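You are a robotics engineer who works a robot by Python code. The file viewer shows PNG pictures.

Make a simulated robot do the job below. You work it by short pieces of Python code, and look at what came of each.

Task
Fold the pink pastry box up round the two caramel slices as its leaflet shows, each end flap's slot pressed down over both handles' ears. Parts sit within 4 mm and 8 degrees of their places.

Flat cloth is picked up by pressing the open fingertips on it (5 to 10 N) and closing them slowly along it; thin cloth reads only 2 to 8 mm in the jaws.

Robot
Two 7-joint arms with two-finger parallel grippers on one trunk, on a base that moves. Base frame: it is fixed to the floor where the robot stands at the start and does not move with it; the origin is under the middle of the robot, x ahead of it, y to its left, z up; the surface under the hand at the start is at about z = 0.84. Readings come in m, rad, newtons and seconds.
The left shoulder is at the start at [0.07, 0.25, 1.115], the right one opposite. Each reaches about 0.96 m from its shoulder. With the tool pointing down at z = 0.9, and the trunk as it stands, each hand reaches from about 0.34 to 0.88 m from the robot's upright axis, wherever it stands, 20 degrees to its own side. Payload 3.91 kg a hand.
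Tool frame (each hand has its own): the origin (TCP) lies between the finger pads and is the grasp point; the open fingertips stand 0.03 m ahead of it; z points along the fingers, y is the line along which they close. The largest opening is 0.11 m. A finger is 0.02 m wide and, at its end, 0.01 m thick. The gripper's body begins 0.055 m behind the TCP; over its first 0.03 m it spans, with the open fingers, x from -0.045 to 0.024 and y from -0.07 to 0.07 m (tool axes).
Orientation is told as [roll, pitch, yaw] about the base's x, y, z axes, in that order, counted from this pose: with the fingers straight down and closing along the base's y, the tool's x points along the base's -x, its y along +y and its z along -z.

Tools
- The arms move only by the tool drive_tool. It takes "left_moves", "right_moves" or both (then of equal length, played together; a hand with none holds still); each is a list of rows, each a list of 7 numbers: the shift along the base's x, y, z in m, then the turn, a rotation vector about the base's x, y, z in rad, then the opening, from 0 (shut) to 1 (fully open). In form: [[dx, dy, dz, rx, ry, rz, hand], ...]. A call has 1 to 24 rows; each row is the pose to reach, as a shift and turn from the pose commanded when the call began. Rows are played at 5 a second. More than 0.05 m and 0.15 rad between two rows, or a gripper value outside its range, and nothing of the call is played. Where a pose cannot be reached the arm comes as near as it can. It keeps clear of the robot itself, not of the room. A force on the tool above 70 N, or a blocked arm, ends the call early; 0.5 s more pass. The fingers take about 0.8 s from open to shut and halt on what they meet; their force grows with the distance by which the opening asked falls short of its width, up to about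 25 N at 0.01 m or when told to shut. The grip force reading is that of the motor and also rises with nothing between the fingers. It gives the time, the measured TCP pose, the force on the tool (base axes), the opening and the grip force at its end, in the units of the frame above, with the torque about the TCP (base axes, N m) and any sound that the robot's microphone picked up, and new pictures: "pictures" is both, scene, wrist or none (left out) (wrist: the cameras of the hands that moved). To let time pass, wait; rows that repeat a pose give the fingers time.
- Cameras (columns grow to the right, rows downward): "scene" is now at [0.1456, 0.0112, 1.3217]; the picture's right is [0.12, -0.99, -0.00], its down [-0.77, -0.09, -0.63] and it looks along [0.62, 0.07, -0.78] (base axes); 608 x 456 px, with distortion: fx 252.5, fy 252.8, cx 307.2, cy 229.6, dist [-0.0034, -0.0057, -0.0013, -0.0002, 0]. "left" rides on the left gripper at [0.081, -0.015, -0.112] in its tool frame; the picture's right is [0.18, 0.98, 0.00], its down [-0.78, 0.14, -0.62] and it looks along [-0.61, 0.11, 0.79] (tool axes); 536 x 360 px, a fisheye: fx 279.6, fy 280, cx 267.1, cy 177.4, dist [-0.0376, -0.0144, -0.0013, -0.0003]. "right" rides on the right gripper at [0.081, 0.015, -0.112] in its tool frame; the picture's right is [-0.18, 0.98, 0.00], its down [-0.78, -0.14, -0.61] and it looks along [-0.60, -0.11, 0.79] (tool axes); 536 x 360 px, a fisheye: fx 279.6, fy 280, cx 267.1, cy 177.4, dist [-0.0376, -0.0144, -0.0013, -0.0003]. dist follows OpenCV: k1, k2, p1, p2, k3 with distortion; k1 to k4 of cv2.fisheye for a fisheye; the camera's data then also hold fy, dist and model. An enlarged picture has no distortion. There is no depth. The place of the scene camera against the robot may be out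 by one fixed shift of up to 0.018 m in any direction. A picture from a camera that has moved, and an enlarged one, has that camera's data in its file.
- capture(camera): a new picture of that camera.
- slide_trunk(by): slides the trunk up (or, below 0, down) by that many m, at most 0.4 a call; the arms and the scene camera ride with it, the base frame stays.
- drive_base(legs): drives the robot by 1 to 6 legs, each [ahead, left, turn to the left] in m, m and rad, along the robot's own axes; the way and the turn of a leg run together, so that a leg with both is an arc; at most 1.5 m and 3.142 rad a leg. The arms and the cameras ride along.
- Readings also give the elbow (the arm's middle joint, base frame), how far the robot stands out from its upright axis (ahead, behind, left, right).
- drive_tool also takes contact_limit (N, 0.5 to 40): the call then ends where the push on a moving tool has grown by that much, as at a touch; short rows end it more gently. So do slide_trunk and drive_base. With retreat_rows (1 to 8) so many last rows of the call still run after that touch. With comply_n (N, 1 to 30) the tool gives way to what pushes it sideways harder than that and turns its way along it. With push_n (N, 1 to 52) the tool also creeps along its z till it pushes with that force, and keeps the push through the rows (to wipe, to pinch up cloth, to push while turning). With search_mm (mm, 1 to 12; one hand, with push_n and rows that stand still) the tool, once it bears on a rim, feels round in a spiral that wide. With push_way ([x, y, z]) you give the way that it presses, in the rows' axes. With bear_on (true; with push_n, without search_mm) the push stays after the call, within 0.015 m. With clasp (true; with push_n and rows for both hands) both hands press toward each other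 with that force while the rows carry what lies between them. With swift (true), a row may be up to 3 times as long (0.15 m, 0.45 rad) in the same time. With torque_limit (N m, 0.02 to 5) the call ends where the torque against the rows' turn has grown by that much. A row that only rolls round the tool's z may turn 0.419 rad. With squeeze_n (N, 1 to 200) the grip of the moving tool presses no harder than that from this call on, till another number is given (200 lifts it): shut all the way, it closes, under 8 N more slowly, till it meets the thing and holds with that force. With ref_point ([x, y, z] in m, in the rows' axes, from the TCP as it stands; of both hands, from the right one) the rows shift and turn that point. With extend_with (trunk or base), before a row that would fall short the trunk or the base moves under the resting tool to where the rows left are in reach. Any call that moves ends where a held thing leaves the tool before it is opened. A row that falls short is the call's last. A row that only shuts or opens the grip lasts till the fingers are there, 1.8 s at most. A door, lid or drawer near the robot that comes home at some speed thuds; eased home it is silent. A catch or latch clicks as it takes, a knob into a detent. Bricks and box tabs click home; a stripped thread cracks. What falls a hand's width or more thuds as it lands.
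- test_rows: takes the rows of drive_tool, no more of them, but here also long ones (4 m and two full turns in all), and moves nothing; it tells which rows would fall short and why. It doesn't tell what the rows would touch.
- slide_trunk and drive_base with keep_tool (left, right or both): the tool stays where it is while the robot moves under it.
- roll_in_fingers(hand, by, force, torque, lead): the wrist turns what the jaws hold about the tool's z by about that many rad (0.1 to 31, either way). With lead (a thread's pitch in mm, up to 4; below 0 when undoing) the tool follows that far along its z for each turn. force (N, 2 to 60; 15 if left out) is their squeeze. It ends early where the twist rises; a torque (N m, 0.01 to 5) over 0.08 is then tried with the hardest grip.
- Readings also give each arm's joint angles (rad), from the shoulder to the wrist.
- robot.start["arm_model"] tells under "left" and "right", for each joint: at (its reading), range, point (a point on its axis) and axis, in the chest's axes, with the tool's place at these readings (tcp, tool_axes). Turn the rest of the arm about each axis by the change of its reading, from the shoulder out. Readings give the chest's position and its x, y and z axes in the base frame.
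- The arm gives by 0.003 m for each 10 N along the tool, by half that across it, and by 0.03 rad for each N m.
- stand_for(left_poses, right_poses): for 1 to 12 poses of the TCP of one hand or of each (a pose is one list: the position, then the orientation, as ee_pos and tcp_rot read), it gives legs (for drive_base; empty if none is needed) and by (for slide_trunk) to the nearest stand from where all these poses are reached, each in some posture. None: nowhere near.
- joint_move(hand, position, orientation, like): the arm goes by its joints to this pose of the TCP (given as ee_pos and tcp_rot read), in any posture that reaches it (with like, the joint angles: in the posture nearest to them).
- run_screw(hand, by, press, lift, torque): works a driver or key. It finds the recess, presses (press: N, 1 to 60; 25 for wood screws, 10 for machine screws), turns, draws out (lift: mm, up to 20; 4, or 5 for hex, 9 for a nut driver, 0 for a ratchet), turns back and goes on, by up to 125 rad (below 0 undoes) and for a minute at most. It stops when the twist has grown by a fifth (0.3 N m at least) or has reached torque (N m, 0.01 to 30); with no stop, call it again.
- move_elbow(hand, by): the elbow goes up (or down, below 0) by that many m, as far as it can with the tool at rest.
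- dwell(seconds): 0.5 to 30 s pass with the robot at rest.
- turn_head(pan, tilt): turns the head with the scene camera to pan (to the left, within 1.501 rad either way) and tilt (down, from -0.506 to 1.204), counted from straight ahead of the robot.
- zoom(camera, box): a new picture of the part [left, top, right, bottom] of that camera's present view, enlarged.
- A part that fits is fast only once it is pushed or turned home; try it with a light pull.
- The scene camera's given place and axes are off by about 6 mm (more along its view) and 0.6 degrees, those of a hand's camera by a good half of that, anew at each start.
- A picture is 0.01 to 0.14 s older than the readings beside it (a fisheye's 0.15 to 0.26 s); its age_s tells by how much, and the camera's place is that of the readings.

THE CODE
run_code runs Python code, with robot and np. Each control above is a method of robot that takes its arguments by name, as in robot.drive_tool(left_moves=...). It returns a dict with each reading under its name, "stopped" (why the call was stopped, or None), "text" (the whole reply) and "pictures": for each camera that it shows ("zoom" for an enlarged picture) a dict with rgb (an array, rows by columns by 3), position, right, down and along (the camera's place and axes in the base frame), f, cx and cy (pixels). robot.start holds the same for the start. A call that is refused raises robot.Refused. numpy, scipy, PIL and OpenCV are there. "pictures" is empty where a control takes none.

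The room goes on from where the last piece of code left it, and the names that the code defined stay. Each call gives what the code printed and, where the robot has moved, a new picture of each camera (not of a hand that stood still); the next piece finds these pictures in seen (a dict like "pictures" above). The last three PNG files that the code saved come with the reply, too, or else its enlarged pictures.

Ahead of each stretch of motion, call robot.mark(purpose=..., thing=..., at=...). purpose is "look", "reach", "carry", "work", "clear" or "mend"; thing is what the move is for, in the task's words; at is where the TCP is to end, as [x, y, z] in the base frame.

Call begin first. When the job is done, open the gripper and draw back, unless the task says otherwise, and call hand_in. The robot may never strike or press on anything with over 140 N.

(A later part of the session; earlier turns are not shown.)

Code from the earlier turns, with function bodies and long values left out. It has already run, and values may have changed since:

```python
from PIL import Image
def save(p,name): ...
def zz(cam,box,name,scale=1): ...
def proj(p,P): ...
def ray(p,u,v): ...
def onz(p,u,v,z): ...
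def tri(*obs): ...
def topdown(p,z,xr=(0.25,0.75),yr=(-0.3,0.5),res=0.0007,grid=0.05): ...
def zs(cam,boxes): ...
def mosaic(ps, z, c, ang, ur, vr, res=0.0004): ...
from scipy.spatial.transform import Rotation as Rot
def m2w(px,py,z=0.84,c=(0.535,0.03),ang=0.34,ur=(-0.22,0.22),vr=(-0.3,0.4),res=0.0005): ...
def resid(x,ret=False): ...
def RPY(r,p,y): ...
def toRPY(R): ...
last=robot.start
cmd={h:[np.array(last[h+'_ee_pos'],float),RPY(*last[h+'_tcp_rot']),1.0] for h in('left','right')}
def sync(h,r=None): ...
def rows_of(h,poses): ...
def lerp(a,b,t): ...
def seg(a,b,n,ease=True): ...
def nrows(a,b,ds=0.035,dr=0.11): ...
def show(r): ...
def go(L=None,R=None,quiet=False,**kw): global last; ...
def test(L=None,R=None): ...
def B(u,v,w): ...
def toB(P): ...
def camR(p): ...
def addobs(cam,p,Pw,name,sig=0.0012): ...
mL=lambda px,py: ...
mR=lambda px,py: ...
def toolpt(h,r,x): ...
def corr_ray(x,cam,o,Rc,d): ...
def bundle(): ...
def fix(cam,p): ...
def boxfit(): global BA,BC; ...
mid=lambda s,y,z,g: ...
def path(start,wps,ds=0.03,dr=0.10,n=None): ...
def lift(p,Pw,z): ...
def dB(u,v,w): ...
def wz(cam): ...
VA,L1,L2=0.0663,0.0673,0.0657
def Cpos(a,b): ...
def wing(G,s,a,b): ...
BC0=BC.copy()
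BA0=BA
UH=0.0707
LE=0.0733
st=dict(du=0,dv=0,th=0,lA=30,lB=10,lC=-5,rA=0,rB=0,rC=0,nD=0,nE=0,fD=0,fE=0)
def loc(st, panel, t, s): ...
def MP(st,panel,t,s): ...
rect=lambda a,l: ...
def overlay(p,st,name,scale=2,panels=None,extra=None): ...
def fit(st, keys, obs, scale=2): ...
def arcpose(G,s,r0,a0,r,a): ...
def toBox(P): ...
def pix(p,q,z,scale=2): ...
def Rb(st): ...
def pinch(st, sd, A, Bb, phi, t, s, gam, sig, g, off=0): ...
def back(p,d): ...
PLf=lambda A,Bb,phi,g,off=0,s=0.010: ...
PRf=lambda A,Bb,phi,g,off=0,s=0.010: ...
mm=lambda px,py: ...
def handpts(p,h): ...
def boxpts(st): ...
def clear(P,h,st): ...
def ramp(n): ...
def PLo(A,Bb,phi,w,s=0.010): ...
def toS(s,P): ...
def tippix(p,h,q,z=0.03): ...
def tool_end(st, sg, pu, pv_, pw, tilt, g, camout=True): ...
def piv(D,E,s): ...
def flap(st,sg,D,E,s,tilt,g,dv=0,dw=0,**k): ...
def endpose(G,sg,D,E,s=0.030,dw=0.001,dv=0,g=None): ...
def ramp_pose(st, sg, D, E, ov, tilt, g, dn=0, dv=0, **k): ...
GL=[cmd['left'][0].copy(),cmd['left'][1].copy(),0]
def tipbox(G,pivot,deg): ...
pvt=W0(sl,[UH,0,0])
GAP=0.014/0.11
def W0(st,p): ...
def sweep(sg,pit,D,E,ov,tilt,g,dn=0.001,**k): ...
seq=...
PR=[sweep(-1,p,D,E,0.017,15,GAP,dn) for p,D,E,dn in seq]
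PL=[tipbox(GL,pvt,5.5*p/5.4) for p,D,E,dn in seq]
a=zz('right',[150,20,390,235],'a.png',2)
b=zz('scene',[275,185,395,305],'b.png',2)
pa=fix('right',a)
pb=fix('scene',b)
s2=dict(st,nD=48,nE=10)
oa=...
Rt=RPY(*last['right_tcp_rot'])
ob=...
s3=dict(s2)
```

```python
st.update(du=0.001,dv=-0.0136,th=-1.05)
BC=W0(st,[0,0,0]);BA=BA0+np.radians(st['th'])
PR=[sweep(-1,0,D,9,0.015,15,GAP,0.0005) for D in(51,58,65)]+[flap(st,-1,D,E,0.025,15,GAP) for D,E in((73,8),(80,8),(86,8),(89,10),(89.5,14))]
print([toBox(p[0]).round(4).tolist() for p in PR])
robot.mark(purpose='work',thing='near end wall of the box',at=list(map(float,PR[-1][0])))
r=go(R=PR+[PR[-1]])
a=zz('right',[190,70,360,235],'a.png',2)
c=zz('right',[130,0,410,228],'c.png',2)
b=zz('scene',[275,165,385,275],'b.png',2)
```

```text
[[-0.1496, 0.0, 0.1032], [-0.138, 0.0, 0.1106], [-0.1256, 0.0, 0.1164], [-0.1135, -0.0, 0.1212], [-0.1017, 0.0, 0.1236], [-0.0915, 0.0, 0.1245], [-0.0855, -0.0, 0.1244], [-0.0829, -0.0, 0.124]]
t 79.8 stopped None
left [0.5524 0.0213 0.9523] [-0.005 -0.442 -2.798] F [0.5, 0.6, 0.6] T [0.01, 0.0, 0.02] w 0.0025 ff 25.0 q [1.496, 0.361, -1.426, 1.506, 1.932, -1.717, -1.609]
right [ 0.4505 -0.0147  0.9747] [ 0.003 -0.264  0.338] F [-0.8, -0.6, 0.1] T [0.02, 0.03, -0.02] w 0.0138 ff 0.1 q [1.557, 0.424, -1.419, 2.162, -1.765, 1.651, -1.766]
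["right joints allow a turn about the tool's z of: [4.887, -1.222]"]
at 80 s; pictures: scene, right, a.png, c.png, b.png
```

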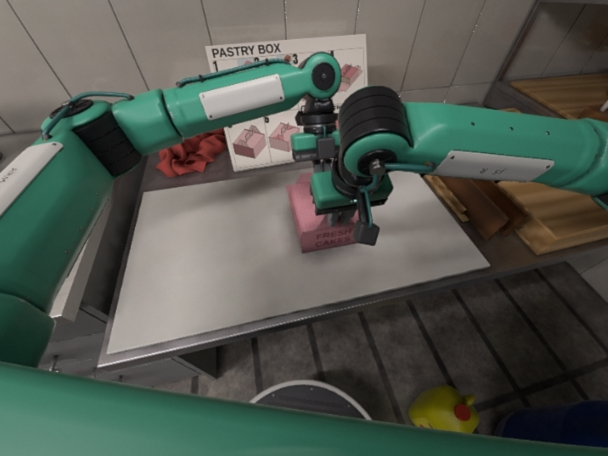

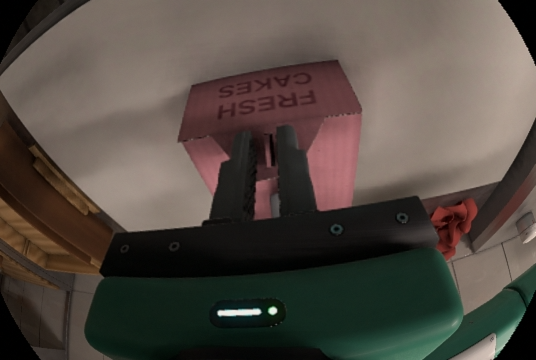

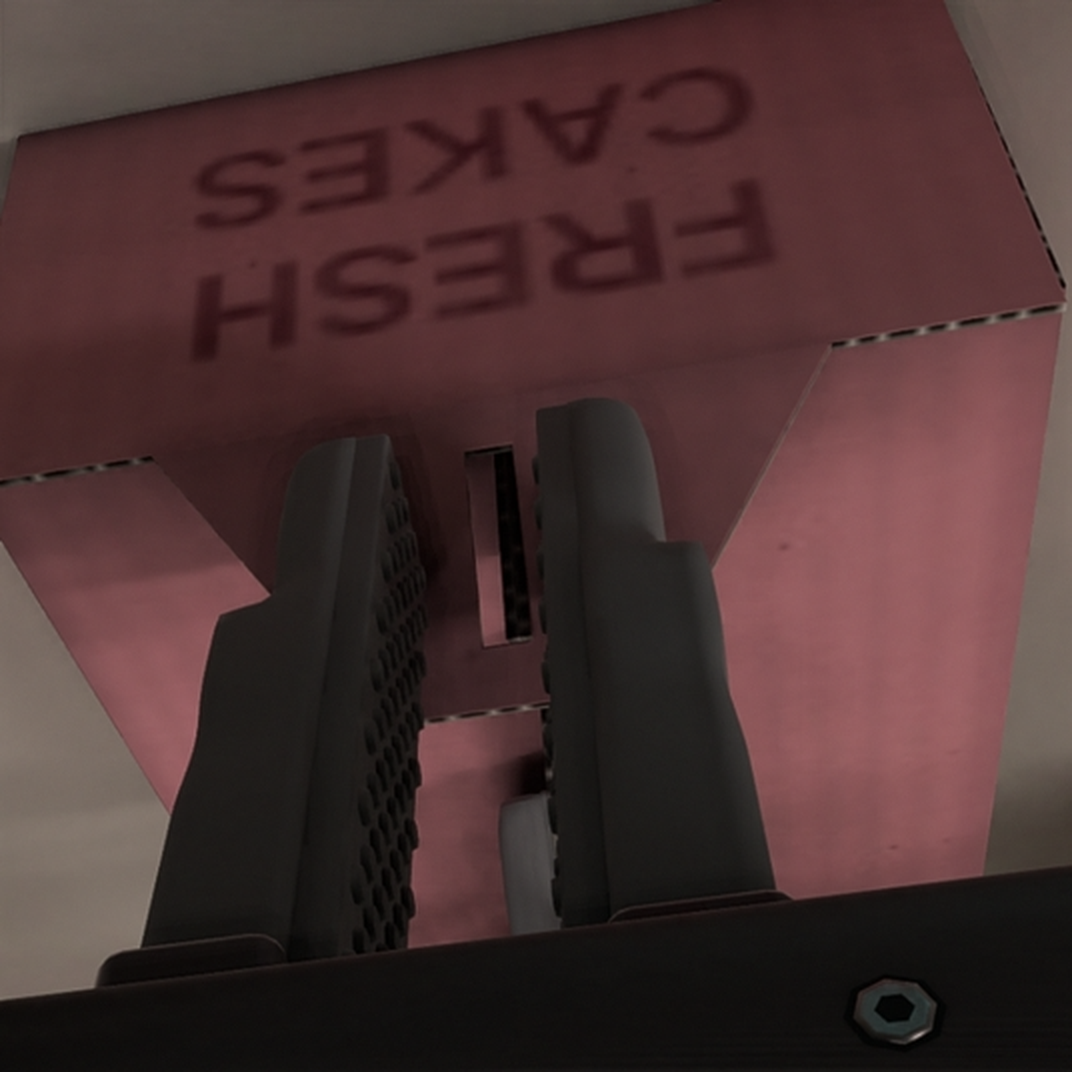

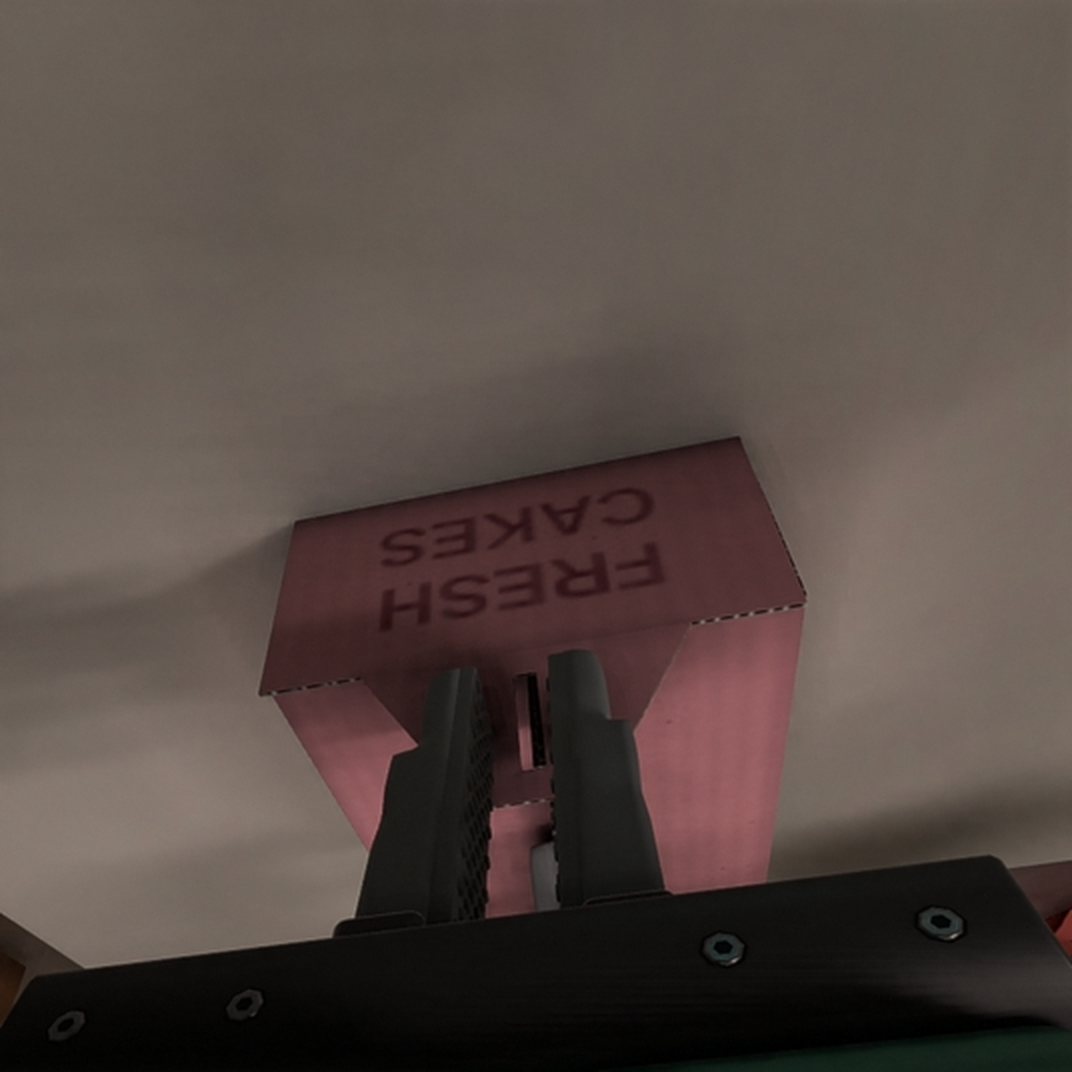

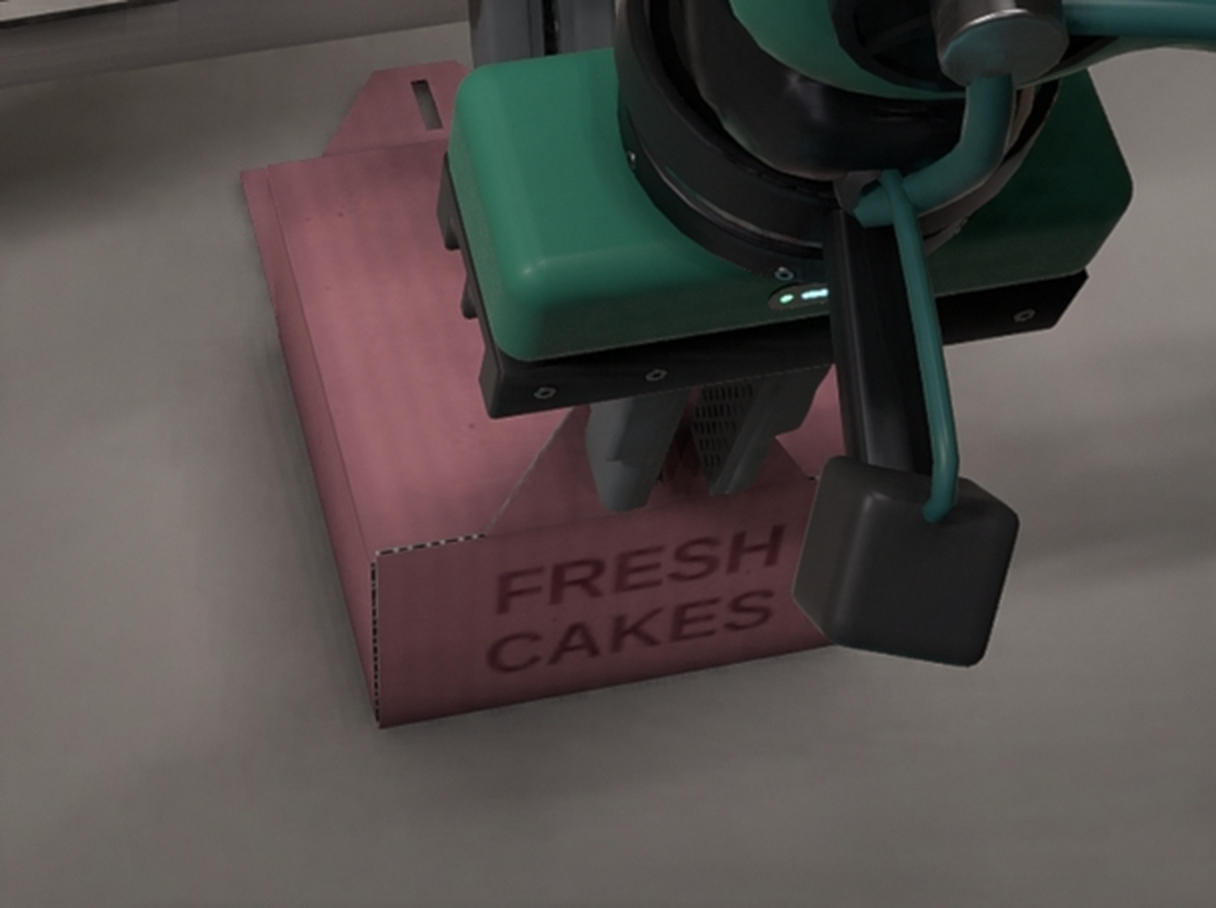

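```python
pa=fix('right',a);pc=fix('right',c)
s2=dict(st,nD=90,nE=14)
oa=[(pc,(295,521),'F',-UH,-VA),(pc,(740,436),'F',-UH,VA),(pc,(260,693),'nD',-0.066,LE),(pc,(806,603),'nD',0.066,LE),(pa,(154,459),'nD',-0.04,LE),(pa,(831,346),'nD',0.04,LE),(pa,(465,452),'nE',-0.003,0.007),(pa,(512,445),'nE',0.003,0.007),(pa,(483,647),'nE',-0.003,0.032),(pa,(531,641),'nE',0.003,0.032)]
fit(s2,['du','dv','th','nD','nE'],oa)
z=zz('right',[245,128,295,178],'a.png',2);pz=fix('right',z)
im=Image.fromarray(np.clip((z['rgb']/255.)**0.55*255,0,255).astype(np.uint8));pz['rgb']=np.array(im)
im.resize((1072,1072),Image.LANCZOS).save('a.png')
s2.update(lA=90,lB=90,lC=-90,rA=90,rB=90,rC=-90)
overlay(pz,s2,'b.png',panels=['nE','lC','rC'])
print(toS(s2,toolpt('right',last,[-0.01,0,0.03])))
```

```text
{'du': -0.001, 'dv': -0.0131, 'th': -0.9, 'nD': 89.5, 'nE': 8.7} res [-2  1  3  0 -5  4  7  0 -8  0  7 -2 -3  4  3  3 -5  1  4 -2]
[-6.53801633e-02 -4.57406703e-05  9.75095687e-02]
at 80 s; pictures: a.png, b.png
```

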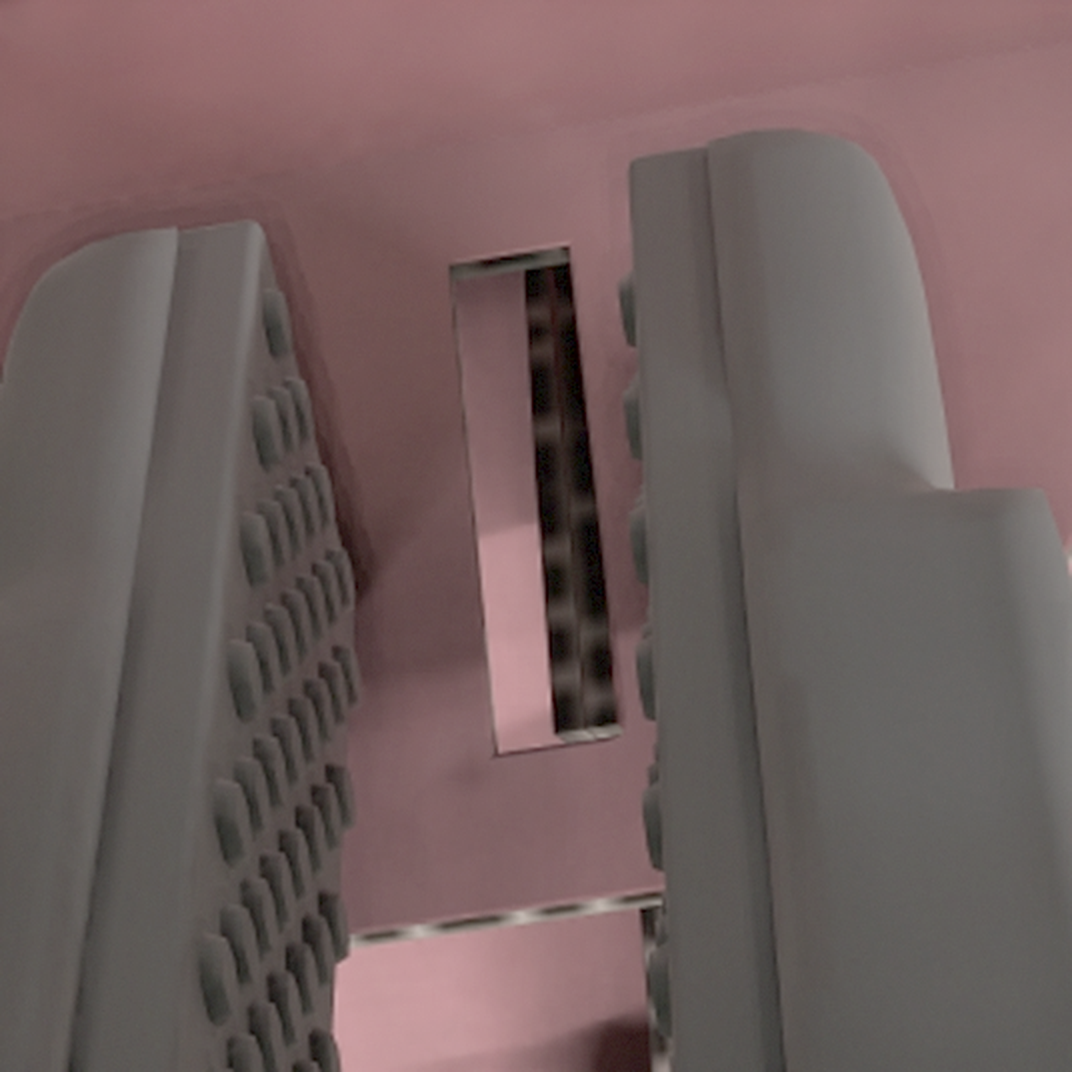

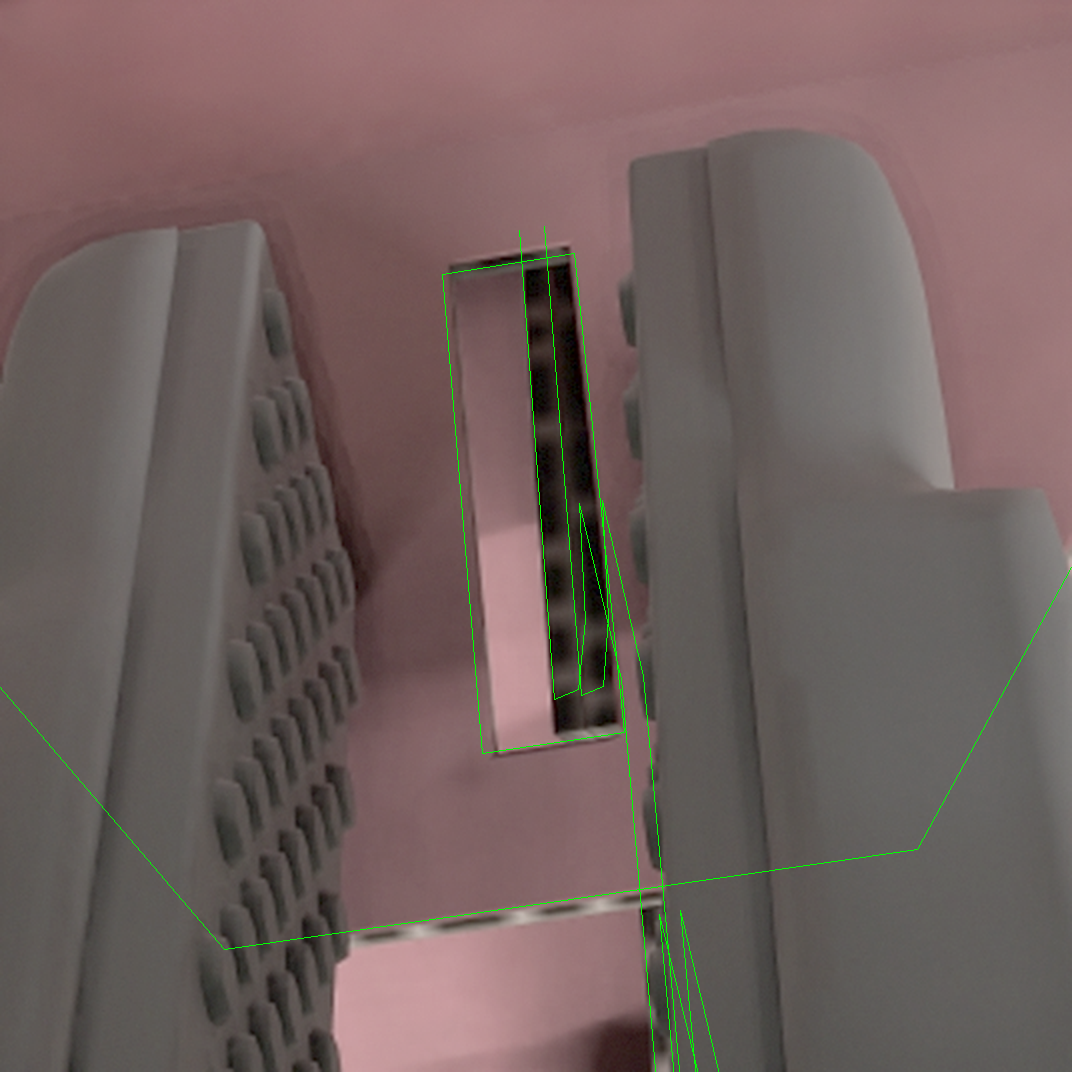

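```python
def sh(p,u,v,w): return [p[0]+dB(u,v,w),p[1],p[2]]
PR=[sh(flap(st,-1,90,E,s,tl,GAP),0.0015,0,0.0015) for E,s,tl in((22,0.025,14),(33,0.026,12),(45,0.027,10),(57,0.028,7),(68,0.030,5),(76,0.031,3))]
fin=sh(flap(st,-1,90,92,0.033,2,GAP),0.0015,0,0.0015)
test(R=PR+[fin])
robot.mark(purpose='work',thing='near end flap over the ears',at=list(map(float,fin[0])))
r=go(R=PR,contact_limit=6)
a=zz('right',[190,70,360,235],'a.png',2)
b=zz('scene',[275,165,385,275],'b.png',2)
```

```text
every row is in reach
t 81.6 stopped None
left [0.5523 0.0213 0.9523] [-0.005 -0.442 -2.798] F [1.5, 0.2, 1.3] T [0.01, 0.0, -0.02] w 0.0025 ff 24.6 q [1.496, 0.363, -1.426, 1.506, 1.932, -1.717, -1.607]
right [ 0.4816 -0.005   0.9631] [-0.001 -0.056  0.338] F [1.0, 0.3, 0.6] T [-0.03, 0.0, -0.02] w 0.0135 ff 0.0 q [1.536, 0.365, -1.422, 1.946, -1.607, 1.691, -1.908]
["right joints allow a turn about the tool's z of: [4.887, -1.047]"]
at 82 s; pictures: scene, right, a.png, b.png
```

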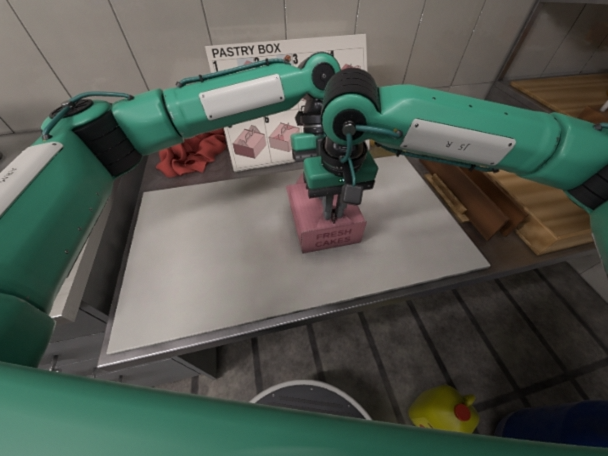

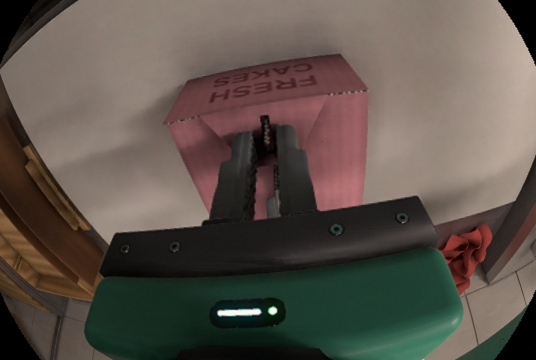

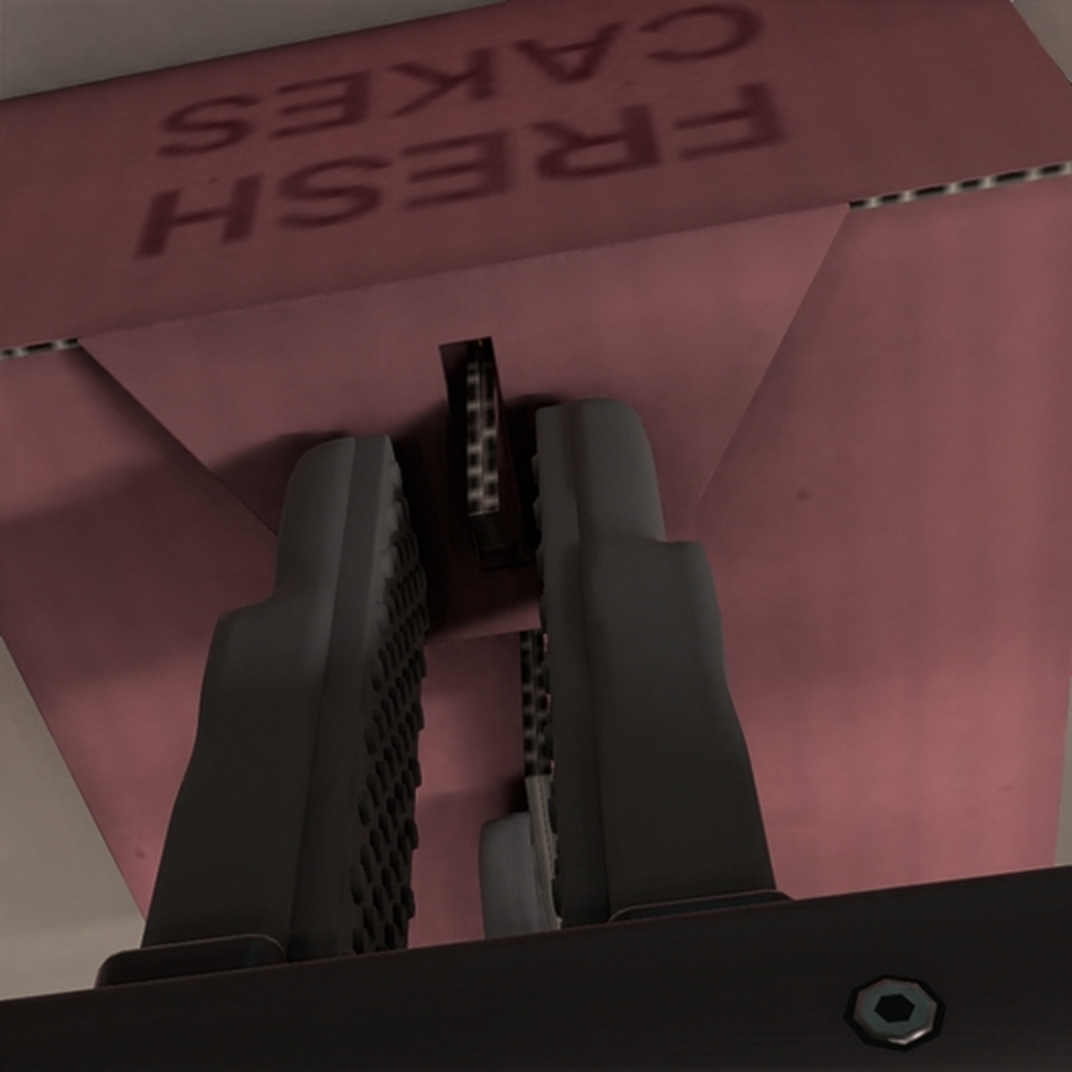

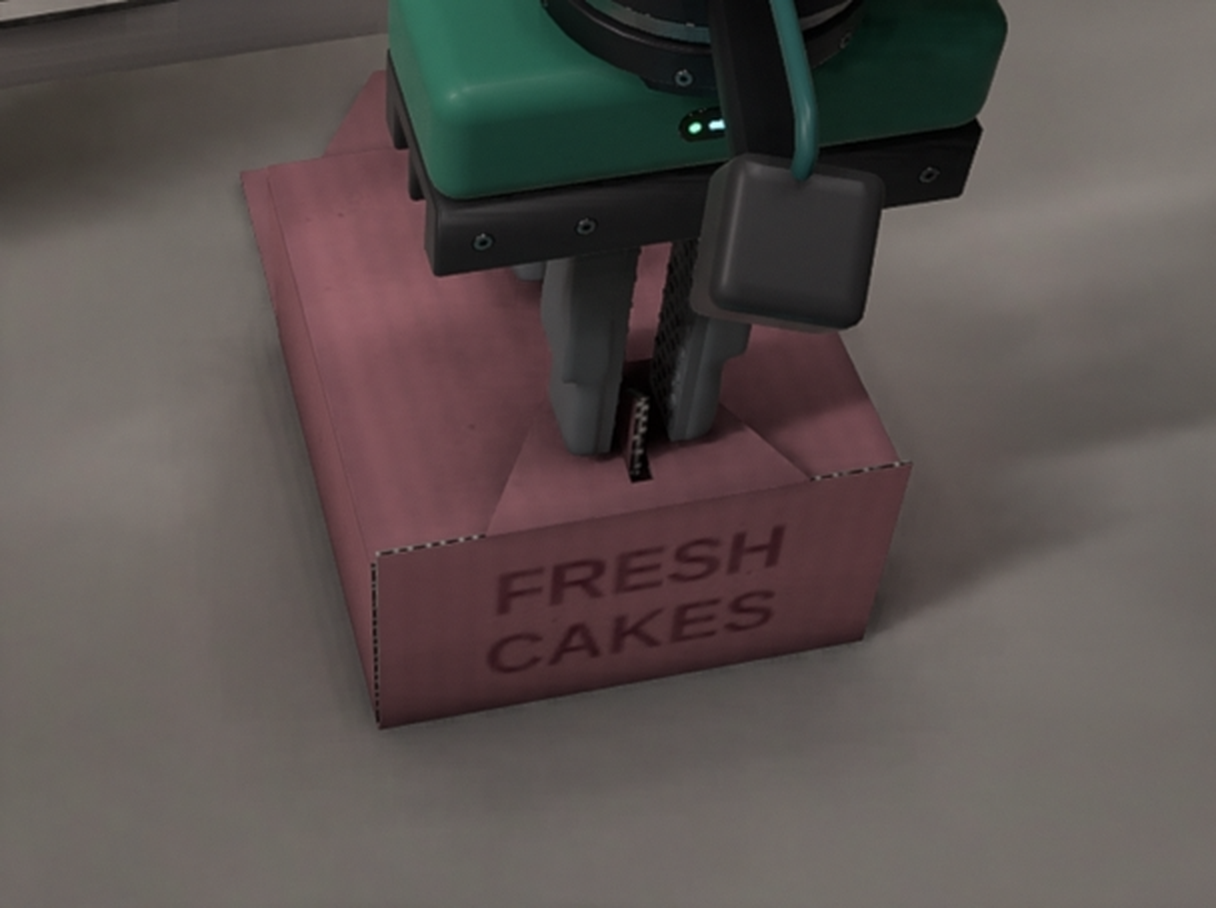

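```python
c=cmd['right']
PR=[[c[0]+dB(min(0.003,z*0.5),0,-z),fin[1],GAP] for z in(0.003,0.005,0.007,0.0085,0.010,0.011,0.012)]
r=go(R=PR,contact_limit=6)
print(r['text'][-600:])
print(toBox(toolpt('right',last,[-0.01,0,0.03])))
a=zz('right',[190,70,360,235],'a.png',2)
b=zz('scene',[275,165,385,275],'b.png',2)
```

```text
t 83.2 stopped stopped in row 6 (right hand): the force on the tool changed by as much as was asked; the commanded pose now lies on the row's line, as far along as the tool got
left [0.5523 0.0213 0.9523] [-0.005 -0.442 -2.798] F [0.7, 0.8, 1.3] T [0.03, 0.02, -0.01] w 0.0025 ff 24.7 q [1.496, 0.363, -1.426, 1.506, 1.932, -1.717, -1.607]
right [ 0.4838 -0.0029  0.9561] [-0.007 -0.034  0.34 ] F [0.6, -0.3, 0.5] T [0.0, 0.0, 0.0] w 0.0135 ff 0.0 q [1.529, 0.356, -1.431, 1.927, -1.604, 1.695, -1.918]
["right joints allow a turn about the tool's z of: [2.618, -1.047]", "stopped in row 6 (right hand): the force on the tool changed by as much as was asked; the commanded pose now lies on the row's line, as far along as the tool got"]
[1.529, 0.356, -1.431, 1.927, -1.604, 1.695, -1.918]
right_elbow: [0.4513, -0.369, 1.0999]
right joints allow a turn about the tool's z of: [2.618, -1.047]
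trunk travel left (down, up): [-0.548, 0.392]
robot x, y, heading: [-0.002, -0.0003, -0.002]
stands out: [0.691, 0.29, 0.448, 0.437]
chest position: [0.0046, 0.0013, 1.1123]
chest axes: [[1.0, 0.0, -0.0044], [0.0, 1.0, -0.0001], [0.0044, 0.0001, 1.0]]
head pan, tilt: [0.119, 0.887]
stopped in row 6 (right hand): the force on the tool changed by as much as was asked; the commanded pose now lies on the row's line, as far along as the tool got
[-3.85399568e-02  8.53647056e-07  7.56186231e-02]
at 83 s; pictures: scene, right, a.png, b.png
```

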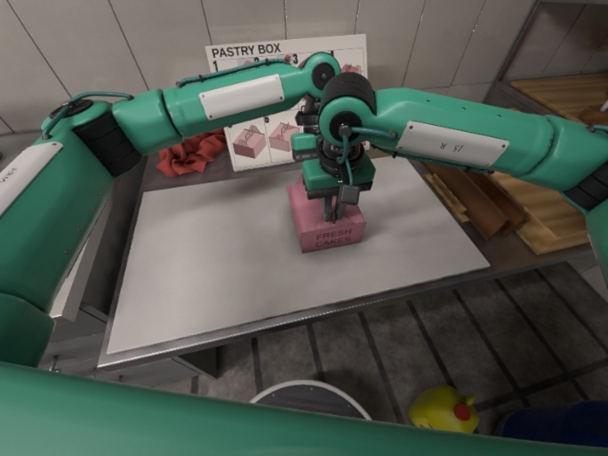

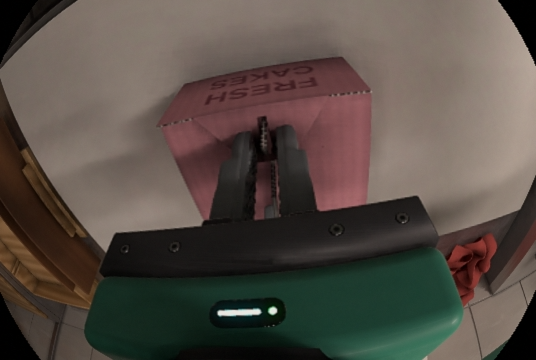

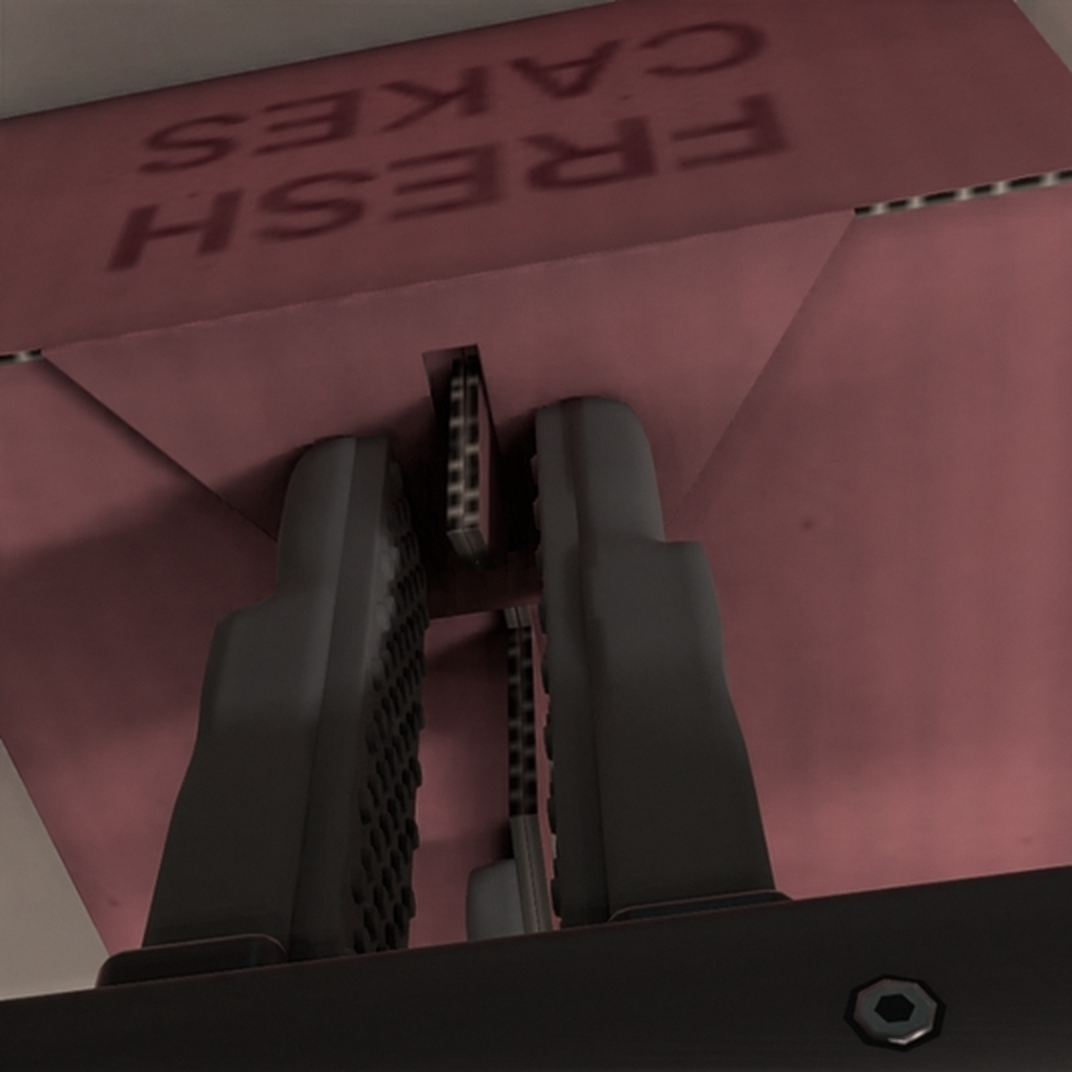

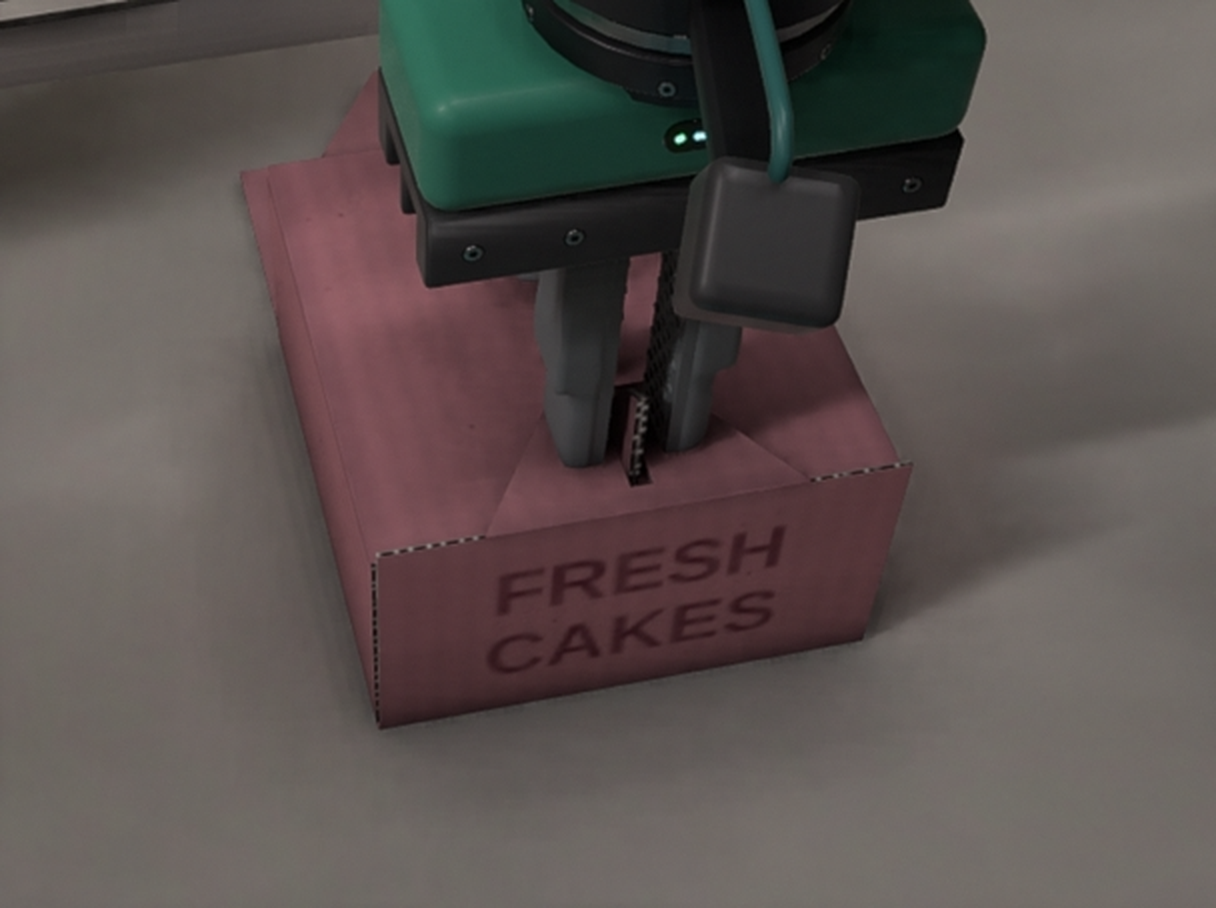

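```python
print(last['text']);print([k for k in last.keys()])
pa=fix('right',a);pb=fix('scene',b)
s2=dict(st,nD=90,nE=88)
oa=[(pa,(43,353),'nD',-0.04,LE),(pa,(856,211),'nD',0.04,LE),(pa,(422,353),'nE',-0.0027,0.007),(pa,(477,345),'nE',0.0027,0.007),(pa,(276,541),'nE',-0.04+0.65*0.028,0.028)]
ob=[(pb,(380,728),'F',-UH,VA),(pb,(864,640),'F',-UH,-VA),(pb,(377,555),'nD',0.066,LE),(pb,(912,464),'nD',-0.066,LE),(pb,(486,537),'nD',0.04,LE),(pb,(811,479),'nD',-0.04,LE)]
fit(s2,['du','dv','th','nD'],ob)
for E in(80,90,98):
    pass
s2.update(nE=90);overlay(pb,s2,'b.png',panels=['nD','nE','lC','lB','rB'])
s3=dict(s2);fit(s3,['du','dv','th'],oa[:4]);overlay(pa,s3,'a.png',panels=['nD','nE','lC','rC'])
```

```text
time: 83.2
left_ee_pos: [0.5523, 0.0213, 0.9523]
left_tcp_rot: [-0.005, -0.442, -2.798]
left_contact_force: [0.7, 0.8, 1.3]
left_wrist_torque: [0.03, 0.02, -0.01]
left_grip_width: 0.0025
left_finger_force: 24.7
left_joint angles: [1.496, 0.363, -1.426, 1.506, 1.932, -1.717, -1.607]
left_elbow: [0.4496, 0.3728, 1.086]
right_ee_pos: [0.4838, -0.0029, 0.9561]
right_tcp_rot: [-0.007, -0.034, 0.34]
right_contact_force: [0.6, -0.3, 0.5]
right_wrist_torque: [0.0, 0.0, 0.0]
right_grip_width: 0.0135
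right_finger_force: 0.0
right_joint angles: [1.529, 0.356, -1.431, 1.927, -1.604, 1.695, -1.918]
right_elbow: [0.4513, -0.369, 1.0999]
right joints allow a turn about the tool's z of: [2.618, -1.047]
trunk travel left (down, up): [-0.548, 0.392]
robot x, y, heading: [-0.002, -0.0003, -0.002]
stands out: [0.691, 0.29, 0.448, 0.437]
chest position: [0.0046, 0.0013, 1.1123]
chest axes: [[1.0, 0.0, -0.0044], [0.0, 1.0, -0.0001], [0.0044, 0.0001, 1.0]]
head pan, tilt: [0.119, 0.887]
stopped in row 6 (right hand): the force on the tool changed by as much as was asked; the commanded pose now lies on the row's line, as far along as the tool got
['stopped', 'text', 'time', 'left_ee_pos', 'left_tcp_rot', 'left_contact_force', 'left_wrist_torque', 'left_grip_width', 'left_finger_force', 'left_joint angles', 'left_elbow', 'right_ee_pos', 'right_tcp_rot', 'right_contact_force', 'right_wrist_torque', 'right_grip_width', 'right_finger_force', 'right_joint angles', 'right_elbow', "right joints allow a turn about the tool's z of", 'trunk travel left (down, up)', 'robot x, y, heading', 'stands out', 'chest position', 'chest axes', 'head pan, tilt', 'stopped in row 6 (right hand)', 'pictures']
{'du': -0.0016, 'dv': -0.0131, 'th': -1.1, 'nD': 90.1} res [-1  1 -1  0 -1  0  2 -2  0 -1  0  1]
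{'du': -0.002, 'dv': -0.0125, 'th': -0.7} res [-7  1  5 -1  1  2  0  0]
at 83 s; pictures: b.png, a.png
```

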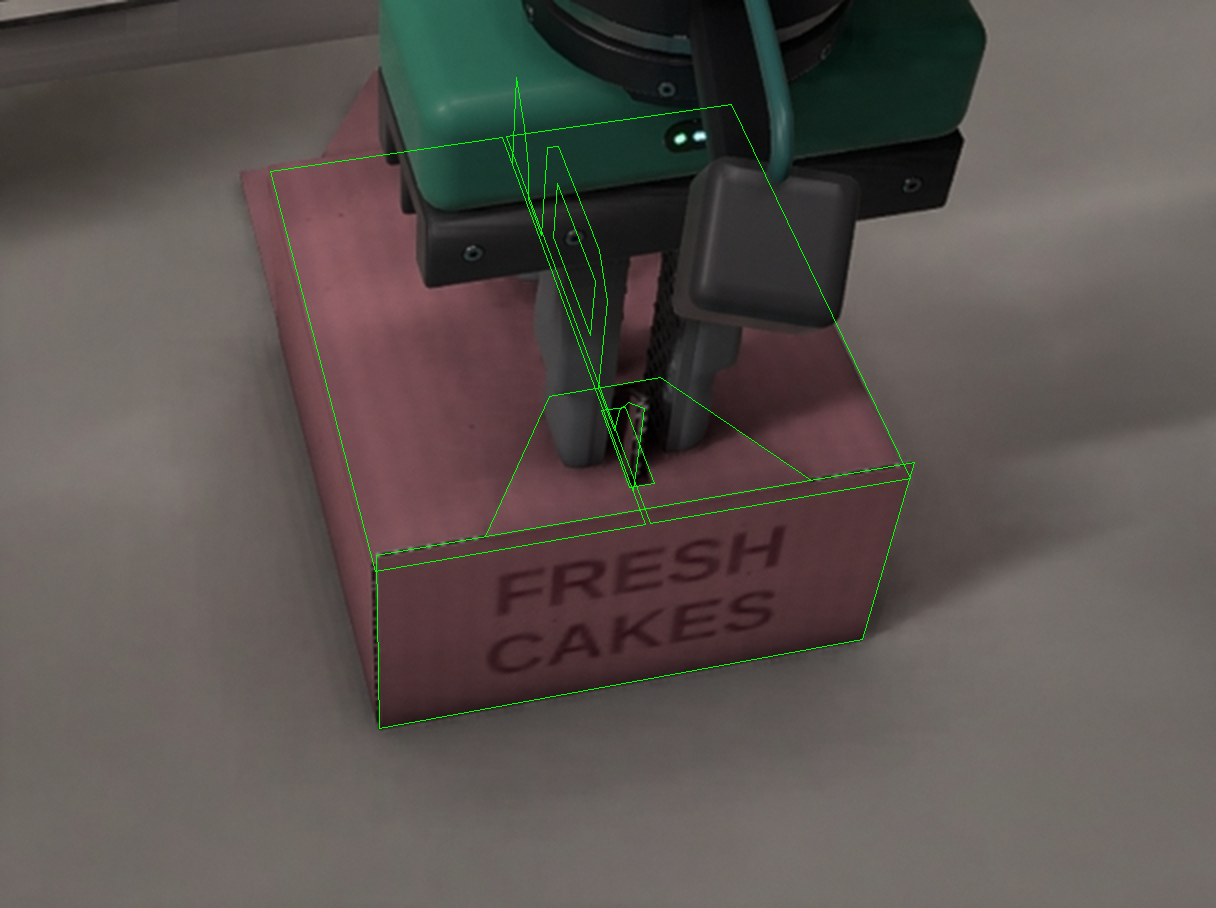

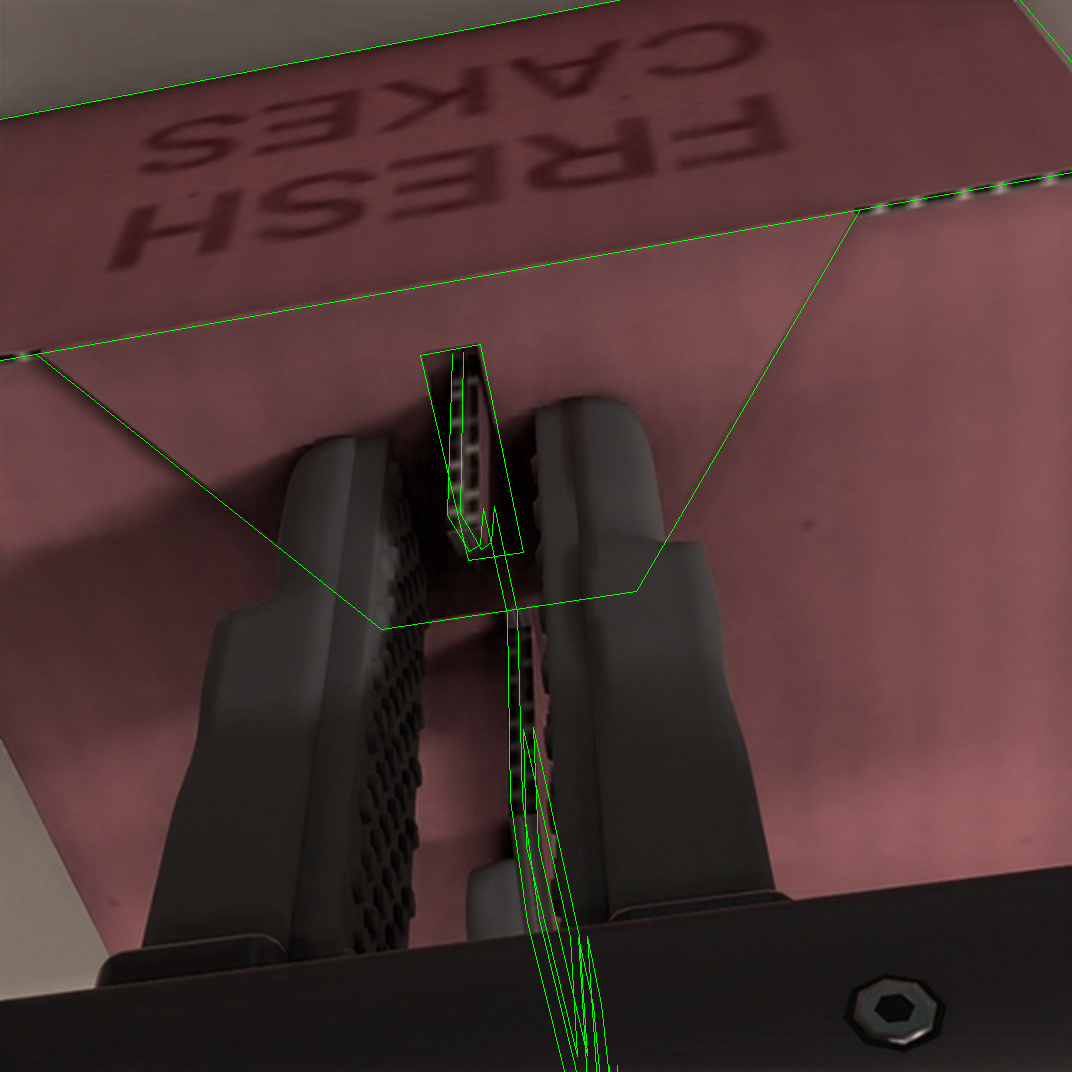

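```python
c=cmd['right']
r=go(R=[[c[0],c[1],GAP]]*5,push_n=10)
print(toBox(toolpt('right',last,[-0.01,0,0.03])))
a=zz('right',[190,70,360,235],'a.png',2)
b=zz('scene',[275,165,385,275],'b.png',2)
```

```text
t 84.4 stopped None
left [0.5526 0.0234 0.9515] [-0.005 -0.44  -2.799] F [2.4, 0.8, -2.7] T [0.0, -0.02, 0.04] w 0.0025 ff 25.1 q [1.494, 0.361, -1.428, 1.506, 1.93, -1.716, -1.609]
right [ 0.4841 -0.0019  0.9557] [-0.003 -0.036  0.339] F [0.3, -1.4, 9.7] T [-0.02, 0.08, 0.0] w 0.0135 ff 0.1 q [1.527, 0.356, -1.431, 1.925, -1.606, 1.693, -1.92]
["right joints allow a turn about the tool's z of: [2.618, -1.047]"]
[-0.03786402  0.00095218  0.07524011]
at 84 s; pictures: scene, a.png, b.png
```

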